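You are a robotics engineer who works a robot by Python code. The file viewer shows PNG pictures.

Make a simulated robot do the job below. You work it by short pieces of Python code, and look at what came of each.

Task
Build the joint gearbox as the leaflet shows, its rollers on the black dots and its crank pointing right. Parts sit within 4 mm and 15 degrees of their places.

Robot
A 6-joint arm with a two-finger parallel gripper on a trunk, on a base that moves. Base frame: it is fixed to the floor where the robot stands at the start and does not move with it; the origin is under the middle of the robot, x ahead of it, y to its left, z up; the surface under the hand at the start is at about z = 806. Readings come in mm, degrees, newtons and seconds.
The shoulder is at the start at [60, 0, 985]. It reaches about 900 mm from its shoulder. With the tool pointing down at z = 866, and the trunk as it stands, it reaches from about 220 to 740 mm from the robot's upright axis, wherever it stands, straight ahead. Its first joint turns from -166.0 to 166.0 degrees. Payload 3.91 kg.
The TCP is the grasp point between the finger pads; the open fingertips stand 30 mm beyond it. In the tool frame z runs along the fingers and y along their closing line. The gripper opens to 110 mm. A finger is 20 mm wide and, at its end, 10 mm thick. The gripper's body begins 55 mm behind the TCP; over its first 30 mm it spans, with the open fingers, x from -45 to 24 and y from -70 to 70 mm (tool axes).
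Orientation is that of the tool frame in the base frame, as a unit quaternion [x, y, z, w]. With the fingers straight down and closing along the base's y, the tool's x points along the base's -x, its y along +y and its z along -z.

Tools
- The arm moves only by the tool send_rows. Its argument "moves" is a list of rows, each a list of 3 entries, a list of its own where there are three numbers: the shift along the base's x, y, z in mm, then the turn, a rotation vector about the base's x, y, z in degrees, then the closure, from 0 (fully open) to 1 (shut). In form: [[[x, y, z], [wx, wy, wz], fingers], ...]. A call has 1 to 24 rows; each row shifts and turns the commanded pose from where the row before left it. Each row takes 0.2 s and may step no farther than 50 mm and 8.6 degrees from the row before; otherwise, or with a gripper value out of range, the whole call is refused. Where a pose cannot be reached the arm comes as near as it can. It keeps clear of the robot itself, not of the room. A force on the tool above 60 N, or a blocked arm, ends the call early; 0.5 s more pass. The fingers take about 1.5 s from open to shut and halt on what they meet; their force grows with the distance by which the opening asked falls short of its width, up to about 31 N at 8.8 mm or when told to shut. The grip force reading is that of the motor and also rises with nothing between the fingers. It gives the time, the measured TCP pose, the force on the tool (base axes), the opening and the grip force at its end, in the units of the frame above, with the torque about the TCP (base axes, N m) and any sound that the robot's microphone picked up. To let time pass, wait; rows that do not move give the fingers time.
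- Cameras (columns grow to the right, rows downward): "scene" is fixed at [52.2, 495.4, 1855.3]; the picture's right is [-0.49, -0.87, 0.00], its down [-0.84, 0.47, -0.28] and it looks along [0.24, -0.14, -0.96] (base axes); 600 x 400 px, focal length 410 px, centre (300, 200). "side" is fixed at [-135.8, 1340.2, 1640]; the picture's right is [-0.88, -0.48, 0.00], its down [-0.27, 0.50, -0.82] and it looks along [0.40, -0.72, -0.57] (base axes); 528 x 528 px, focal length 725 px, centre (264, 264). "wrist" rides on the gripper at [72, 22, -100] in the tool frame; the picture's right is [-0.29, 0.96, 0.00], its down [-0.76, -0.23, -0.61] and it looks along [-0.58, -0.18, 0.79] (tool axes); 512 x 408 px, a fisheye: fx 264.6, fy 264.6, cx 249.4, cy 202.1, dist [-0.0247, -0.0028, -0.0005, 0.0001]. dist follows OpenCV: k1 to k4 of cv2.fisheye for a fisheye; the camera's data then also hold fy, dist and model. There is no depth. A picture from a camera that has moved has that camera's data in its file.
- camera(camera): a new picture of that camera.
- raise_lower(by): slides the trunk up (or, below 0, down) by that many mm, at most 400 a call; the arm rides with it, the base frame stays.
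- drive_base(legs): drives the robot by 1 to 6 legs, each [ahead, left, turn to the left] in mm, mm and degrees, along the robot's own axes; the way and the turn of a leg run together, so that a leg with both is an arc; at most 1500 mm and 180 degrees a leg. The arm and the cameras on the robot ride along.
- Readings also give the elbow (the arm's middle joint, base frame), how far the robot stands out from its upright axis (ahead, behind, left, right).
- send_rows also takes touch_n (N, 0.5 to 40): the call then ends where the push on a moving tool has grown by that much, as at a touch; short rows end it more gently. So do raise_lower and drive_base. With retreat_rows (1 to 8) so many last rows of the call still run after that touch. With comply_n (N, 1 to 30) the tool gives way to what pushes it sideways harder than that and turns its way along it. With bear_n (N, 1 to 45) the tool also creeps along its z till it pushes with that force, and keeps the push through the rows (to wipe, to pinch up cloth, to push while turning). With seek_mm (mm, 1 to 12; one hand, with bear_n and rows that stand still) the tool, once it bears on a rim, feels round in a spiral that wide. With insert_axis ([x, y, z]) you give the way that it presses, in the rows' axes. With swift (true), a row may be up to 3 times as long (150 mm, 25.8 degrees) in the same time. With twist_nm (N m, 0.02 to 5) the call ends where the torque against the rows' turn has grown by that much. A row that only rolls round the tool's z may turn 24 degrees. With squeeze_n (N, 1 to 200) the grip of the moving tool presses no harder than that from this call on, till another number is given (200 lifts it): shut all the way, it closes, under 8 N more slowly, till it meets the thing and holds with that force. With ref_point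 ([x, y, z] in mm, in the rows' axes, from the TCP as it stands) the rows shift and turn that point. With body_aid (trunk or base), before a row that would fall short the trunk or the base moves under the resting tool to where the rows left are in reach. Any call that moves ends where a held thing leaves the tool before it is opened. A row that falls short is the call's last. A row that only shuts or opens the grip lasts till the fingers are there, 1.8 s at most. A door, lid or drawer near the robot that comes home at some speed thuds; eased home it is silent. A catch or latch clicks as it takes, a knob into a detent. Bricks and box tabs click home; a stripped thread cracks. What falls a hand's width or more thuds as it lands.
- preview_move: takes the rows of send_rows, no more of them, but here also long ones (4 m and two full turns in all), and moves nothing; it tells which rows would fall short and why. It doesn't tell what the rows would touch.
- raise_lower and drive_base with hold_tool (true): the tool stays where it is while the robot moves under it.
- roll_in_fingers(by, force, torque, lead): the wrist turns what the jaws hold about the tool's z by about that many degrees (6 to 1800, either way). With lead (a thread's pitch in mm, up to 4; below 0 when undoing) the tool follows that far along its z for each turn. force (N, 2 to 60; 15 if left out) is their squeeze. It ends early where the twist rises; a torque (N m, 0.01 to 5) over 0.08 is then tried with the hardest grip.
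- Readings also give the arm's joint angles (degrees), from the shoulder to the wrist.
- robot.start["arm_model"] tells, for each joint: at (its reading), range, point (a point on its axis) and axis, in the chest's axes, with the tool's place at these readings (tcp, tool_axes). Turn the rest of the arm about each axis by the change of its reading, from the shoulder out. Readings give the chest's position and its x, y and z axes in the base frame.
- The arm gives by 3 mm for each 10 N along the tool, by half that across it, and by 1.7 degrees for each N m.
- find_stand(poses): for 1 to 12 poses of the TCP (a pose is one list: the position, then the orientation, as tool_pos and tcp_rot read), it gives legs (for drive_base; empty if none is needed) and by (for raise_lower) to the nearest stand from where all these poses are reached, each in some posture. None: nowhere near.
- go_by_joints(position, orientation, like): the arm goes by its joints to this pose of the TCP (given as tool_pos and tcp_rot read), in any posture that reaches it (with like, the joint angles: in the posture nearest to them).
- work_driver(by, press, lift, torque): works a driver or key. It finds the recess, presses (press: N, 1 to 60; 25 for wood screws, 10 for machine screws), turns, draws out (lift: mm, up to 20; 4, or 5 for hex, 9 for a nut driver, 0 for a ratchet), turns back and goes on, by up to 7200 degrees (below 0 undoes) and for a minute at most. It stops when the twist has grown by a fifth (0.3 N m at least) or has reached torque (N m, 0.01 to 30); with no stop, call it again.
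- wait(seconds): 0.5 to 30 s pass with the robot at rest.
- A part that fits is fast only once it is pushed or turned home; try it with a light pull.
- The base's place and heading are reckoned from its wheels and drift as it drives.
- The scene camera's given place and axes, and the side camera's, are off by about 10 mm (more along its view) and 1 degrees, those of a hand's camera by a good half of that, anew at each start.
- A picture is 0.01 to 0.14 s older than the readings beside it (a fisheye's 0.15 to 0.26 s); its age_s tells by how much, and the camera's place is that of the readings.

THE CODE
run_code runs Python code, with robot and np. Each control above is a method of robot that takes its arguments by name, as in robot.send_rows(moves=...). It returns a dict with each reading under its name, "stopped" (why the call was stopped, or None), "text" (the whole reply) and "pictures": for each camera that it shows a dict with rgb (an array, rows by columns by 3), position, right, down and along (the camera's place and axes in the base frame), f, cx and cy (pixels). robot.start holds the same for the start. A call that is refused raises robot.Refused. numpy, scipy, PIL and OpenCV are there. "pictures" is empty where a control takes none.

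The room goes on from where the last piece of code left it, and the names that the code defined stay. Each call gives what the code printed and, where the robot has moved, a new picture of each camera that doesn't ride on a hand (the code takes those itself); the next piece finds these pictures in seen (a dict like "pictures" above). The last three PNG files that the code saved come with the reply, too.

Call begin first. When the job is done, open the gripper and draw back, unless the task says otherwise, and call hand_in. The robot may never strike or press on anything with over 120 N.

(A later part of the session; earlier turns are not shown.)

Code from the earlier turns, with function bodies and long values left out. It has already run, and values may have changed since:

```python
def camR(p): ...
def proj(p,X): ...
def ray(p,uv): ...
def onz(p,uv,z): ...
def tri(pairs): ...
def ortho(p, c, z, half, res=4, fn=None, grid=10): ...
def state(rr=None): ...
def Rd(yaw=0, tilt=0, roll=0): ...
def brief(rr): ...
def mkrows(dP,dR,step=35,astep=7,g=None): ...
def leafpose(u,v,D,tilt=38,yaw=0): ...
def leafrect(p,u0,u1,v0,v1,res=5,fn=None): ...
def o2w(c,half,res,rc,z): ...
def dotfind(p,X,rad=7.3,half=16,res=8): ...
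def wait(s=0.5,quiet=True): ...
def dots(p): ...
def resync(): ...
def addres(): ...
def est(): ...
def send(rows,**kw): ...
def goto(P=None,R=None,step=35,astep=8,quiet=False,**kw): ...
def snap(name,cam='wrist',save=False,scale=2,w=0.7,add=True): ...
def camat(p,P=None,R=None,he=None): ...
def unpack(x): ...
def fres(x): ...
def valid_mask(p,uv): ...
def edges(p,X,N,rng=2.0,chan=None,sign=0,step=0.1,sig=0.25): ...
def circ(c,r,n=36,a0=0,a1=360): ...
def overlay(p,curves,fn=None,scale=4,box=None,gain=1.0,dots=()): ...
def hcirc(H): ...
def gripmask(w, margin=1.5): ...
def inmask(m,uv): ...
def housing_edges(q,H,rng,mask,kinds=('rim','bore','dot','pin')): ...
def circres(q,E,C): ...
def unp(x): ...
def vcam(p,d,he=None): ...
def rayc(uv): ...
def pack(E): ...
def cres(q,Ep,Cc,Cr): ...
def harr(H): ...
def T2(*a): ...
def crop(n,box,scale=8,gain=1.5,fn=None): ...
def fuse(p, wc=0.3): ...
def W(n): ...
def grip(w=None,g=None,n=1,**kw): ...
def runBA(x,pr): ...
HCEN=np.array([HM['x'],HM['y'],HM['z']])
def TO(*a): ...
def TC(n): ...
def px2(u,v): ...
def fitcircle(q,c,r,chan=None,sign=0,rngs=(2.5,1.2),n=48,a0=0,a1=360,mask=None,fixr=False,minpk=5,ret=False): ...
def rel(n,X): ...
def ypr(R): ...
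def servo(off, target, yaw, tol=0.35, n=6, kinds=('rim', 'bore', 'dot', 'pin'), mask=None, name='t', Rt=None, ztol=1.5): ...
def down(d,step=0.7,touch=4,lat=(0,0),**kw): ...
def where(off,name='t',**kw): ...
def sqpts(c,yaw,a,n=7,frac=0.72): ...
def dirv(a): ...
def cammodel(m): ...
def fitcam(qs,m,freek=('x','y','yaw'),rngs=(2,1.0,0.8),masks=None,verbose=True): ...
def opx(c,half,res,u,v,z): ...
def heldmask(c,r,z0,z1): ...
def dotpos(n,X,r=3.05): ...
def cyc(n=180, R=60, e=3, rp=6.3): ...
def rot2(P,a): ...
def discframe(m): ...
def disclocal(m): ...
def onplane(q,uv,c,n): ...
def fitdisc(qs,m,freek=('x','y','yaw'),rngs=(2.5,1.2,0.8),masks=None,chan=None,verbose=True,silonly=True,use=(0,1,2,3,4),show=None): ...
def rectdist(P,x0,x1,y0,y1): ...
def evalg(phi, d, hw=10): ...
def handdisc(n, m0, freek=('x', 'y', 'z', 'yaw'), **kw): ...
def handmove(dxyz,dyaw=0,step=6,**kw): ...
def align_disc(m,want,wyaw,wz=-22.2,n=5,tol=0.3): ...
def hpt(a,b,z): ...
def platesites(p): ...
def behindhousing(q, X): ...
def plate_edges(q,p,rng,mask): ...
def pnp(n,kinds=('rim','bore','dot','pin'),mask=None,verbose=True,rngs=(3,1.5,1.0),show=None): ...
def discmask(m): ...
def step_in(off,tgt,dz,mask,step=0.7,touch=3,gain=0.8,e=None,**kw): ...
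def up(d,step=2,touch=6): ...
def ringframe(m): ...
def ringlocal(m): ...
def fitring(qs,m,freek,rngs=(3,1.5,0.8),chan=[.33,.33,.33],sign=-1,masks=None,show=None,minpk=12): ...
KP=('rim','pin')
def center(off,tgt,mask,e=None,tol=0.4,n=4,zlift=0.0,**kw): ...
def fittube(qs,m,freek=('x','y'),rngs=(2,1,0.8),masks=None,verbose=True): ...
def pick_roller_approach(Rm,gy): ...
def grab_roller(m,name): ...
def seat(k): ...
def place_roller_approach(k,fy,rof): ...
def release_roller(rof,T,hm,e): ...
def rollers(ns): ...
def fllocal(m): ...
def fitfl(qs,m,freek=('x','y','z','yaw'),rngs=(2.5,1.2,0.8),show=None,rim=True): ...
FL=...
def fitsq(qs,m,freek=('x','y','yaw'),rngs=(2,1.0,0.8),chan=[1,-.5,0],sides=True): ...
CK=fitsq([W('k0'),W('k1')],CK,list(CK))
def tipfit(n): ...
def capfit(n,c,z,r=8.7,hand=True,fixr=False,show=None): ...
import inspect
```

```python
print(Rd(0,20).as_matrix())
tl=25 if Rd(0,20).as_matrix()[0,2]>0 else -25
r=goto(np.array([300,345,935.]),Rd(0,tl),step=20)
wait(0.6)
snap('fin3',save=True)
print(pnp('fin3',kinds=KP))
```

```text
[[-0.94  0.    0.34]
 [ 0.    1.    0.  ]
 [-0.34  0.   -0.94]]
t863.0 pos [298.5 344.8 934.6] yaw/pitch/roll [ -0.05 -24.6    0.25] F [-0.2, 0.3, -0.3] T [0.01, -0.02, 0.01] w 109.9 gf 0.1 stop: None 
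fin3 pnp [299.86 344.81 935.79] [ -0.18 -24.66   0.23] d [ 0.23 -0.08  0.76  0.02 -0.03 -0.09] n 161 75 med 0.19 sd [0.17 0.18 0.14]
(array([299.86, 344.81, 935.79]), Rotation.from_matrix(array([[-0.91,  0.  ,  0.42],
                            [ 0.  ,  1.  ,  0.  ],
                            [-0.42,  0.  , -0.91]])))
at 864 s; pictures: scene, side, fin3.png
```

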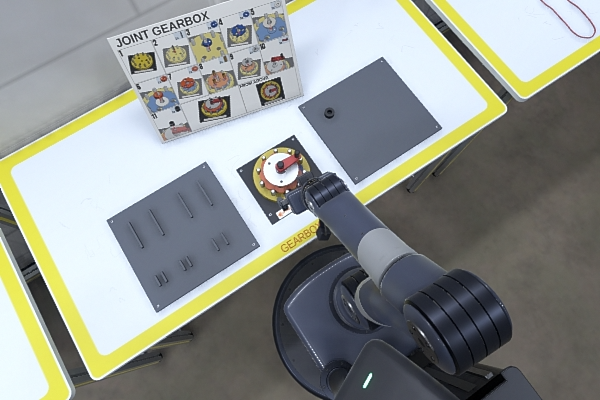

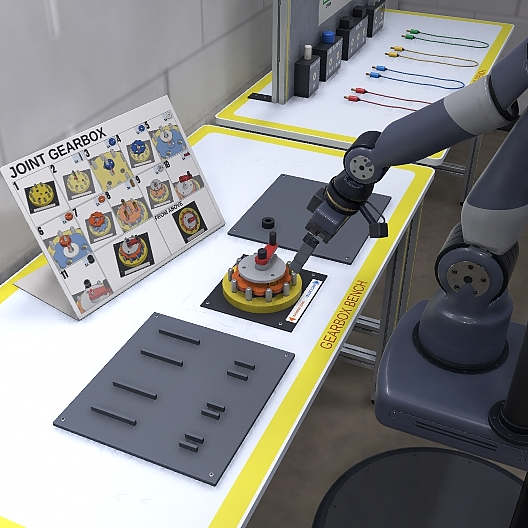

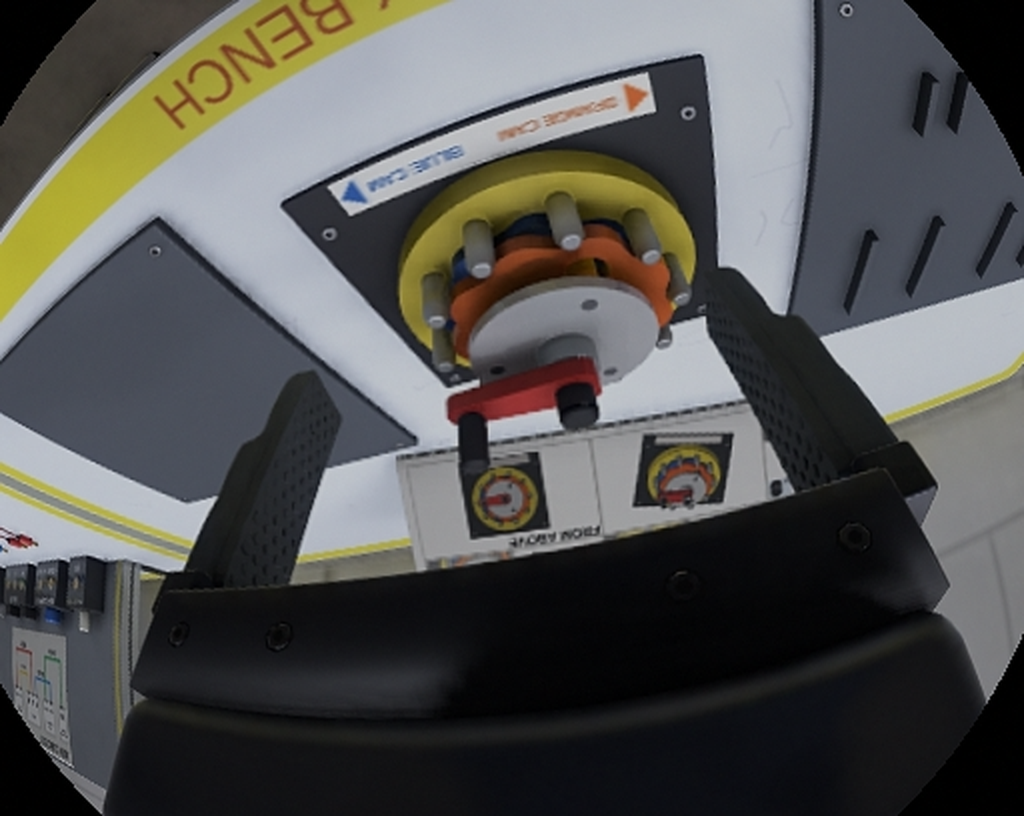

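```python
import cv2
q=W('fin3'); print({k:(v if k!='rgb' else v.shape) for k,v in q.items() if not hasattr(v,'shape') or v.size<20 or k=='rgb'})
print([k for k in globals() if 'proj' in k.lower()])
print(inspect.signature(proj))
```

```text
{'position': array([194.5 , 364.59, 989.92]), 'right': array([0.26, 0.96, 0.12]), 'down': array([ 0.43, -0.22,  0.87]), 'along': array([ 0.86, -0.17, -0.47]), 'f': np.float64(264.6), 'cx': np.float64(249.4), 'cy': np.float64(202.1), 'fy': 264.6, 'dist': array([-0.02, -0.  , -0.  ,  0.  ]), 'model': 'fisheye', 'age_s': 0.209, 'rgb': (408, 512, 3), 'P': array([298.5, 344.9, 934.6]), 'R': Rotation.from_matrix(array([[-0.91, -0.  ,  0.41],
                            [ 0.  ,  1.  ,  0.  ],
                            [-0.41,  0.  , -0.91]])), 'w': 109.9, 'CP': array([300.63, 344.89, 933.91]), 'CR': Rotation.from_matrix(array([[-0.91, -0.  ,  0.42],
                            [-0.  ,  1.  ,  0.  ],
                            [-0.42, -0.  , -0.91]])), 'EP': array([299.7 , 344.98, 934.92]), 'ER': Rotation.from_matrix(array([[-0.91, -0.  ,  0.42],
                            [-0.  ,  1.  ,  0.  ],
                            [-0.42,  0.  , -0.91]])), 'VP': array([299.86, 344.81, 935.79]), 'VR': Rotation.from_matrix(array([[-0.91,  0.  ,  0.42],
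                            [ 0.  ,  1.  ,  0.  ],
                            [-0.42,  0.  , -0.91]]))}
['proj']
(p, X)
at 864 s; pictures: none, as the robot has not moved
```

```python
from PIL import Image, ImageDraw
a=np.radians(-85.57); e=np.array([np.cos(a),np.sin(a),0])
res=6
s=np.arange(-75,75,1/res); h=np.arange(100,-25,-1/res)
S,H=np.meshgrid(s,h)
X=HCEN+S[...,None]*e+H[...,None]*np.array([0,0,1.])
uv=np.asarray(proj(q,X.reshape(-1,3))).reshape(S.shape+(-1,))
im=cv2.remap(q['rgb'],uv[...,0].astype(np.float32),uv[...,1].astype(np.float32),cv2.INTER_CUBIC)
im=(255*(im/255.)**0.65).astype(np.uint8)
I=Image.fromarray(im); d=ImageDraw.Draw(I)
for z in range(-20,100,10):
    y=(100-z)*res; d.line([(0,y),(25,y)],fill=(255,0,255)); d.text((28,y-5),str(z),fill=(255,0,255))
    d.line([(75*res-4,y),(75*res+4,y)],fill=(0,255,0)); d.line([(125*res-4,y),(125*res+4,y)],fill=(0,255,0))
I.save('front.png')
```

```text
at 864 s; pictures: front.png
```

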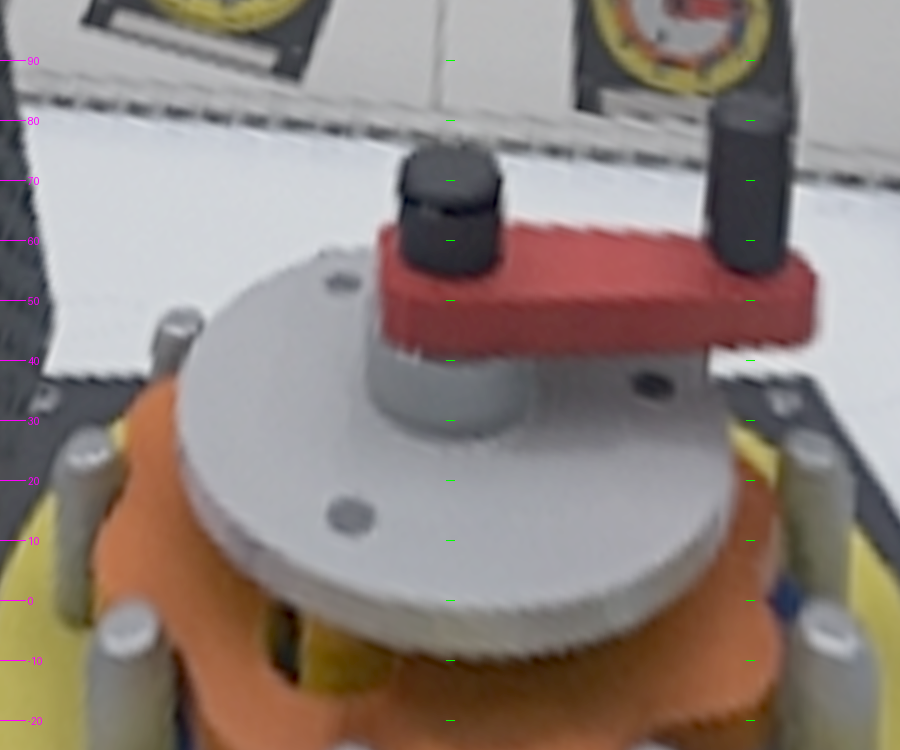

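```python
r=goto(np.array([300,345,1010.]),Rd(0,tl),step=20)
r=goto(np.array([380,345,1040.]),Rd(0,10*np.sign(tl)),step=20)
wait(0.6)
snap('fin4',save=True)
r=goto(np.array([290,345,1070.]),Rd(0),step=20)
r=wait(2)
```

```text
t865.7 pos [ 299.9  345.6 1011.7] yaw/pitch/roll [ -0.05 -24.49   0.25] F [-0.1, -0.6, -0.2] T [-0.02, -0.02, 0.01] w 109.9 gf 0.0 stop: None 
t867.1 pos [ 380.9  343.7 1039.9] yaw/pitch/roll [-0.14 -9.64  0.24] F [0.0, 0.4, 0.0] T [-0.01, 0.01, -0.01] w 109.9 gf 0.1 stop: None 
t869.7 pos [ 289.5  344.  1068.6] yaw/pitch/roll [-0.11  0.    0.34] F [0.0, -0.3, -0.4] T [-0.01, -0.01, 0.0] w 109.9 gf 0.1 stop: None
at 872 s; pictures: scene, side, fin4.png
```

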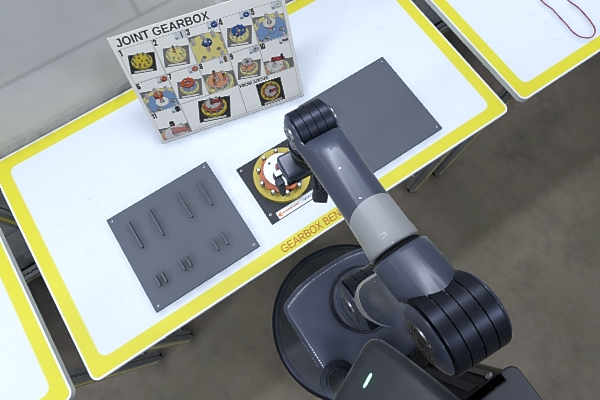

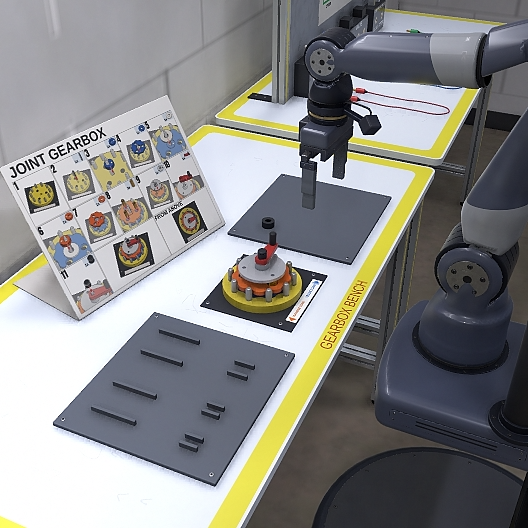

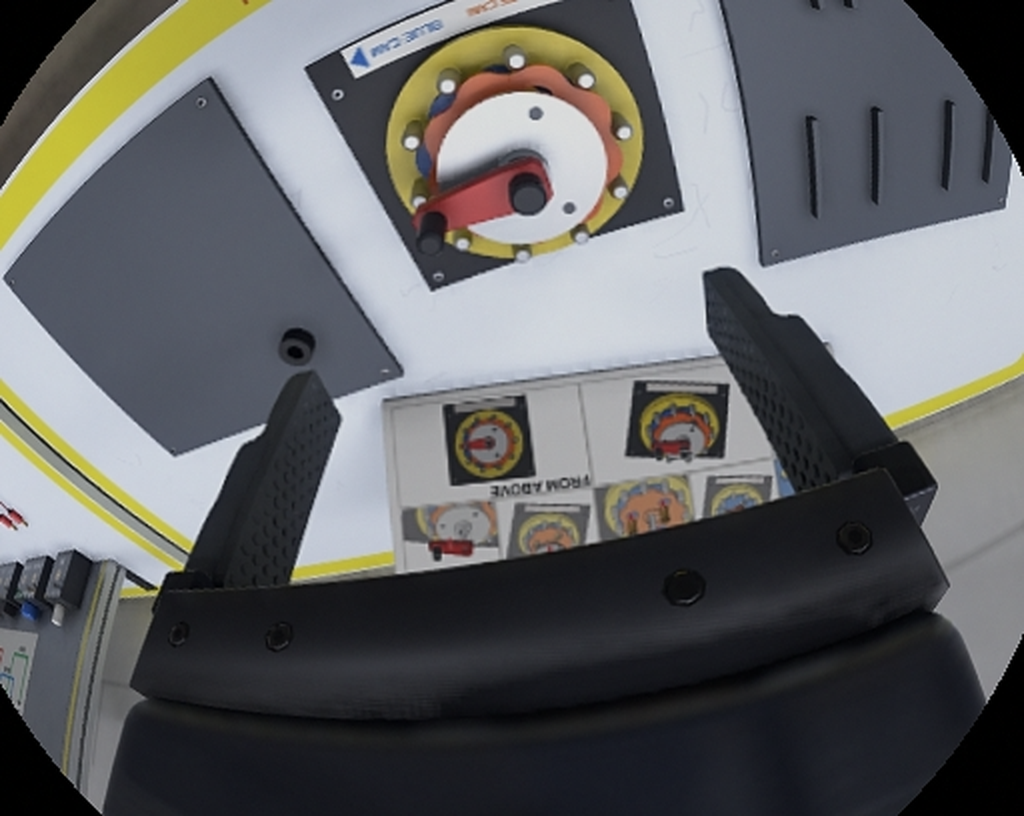

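Request:
hand_in()

```text
Handed in.
```

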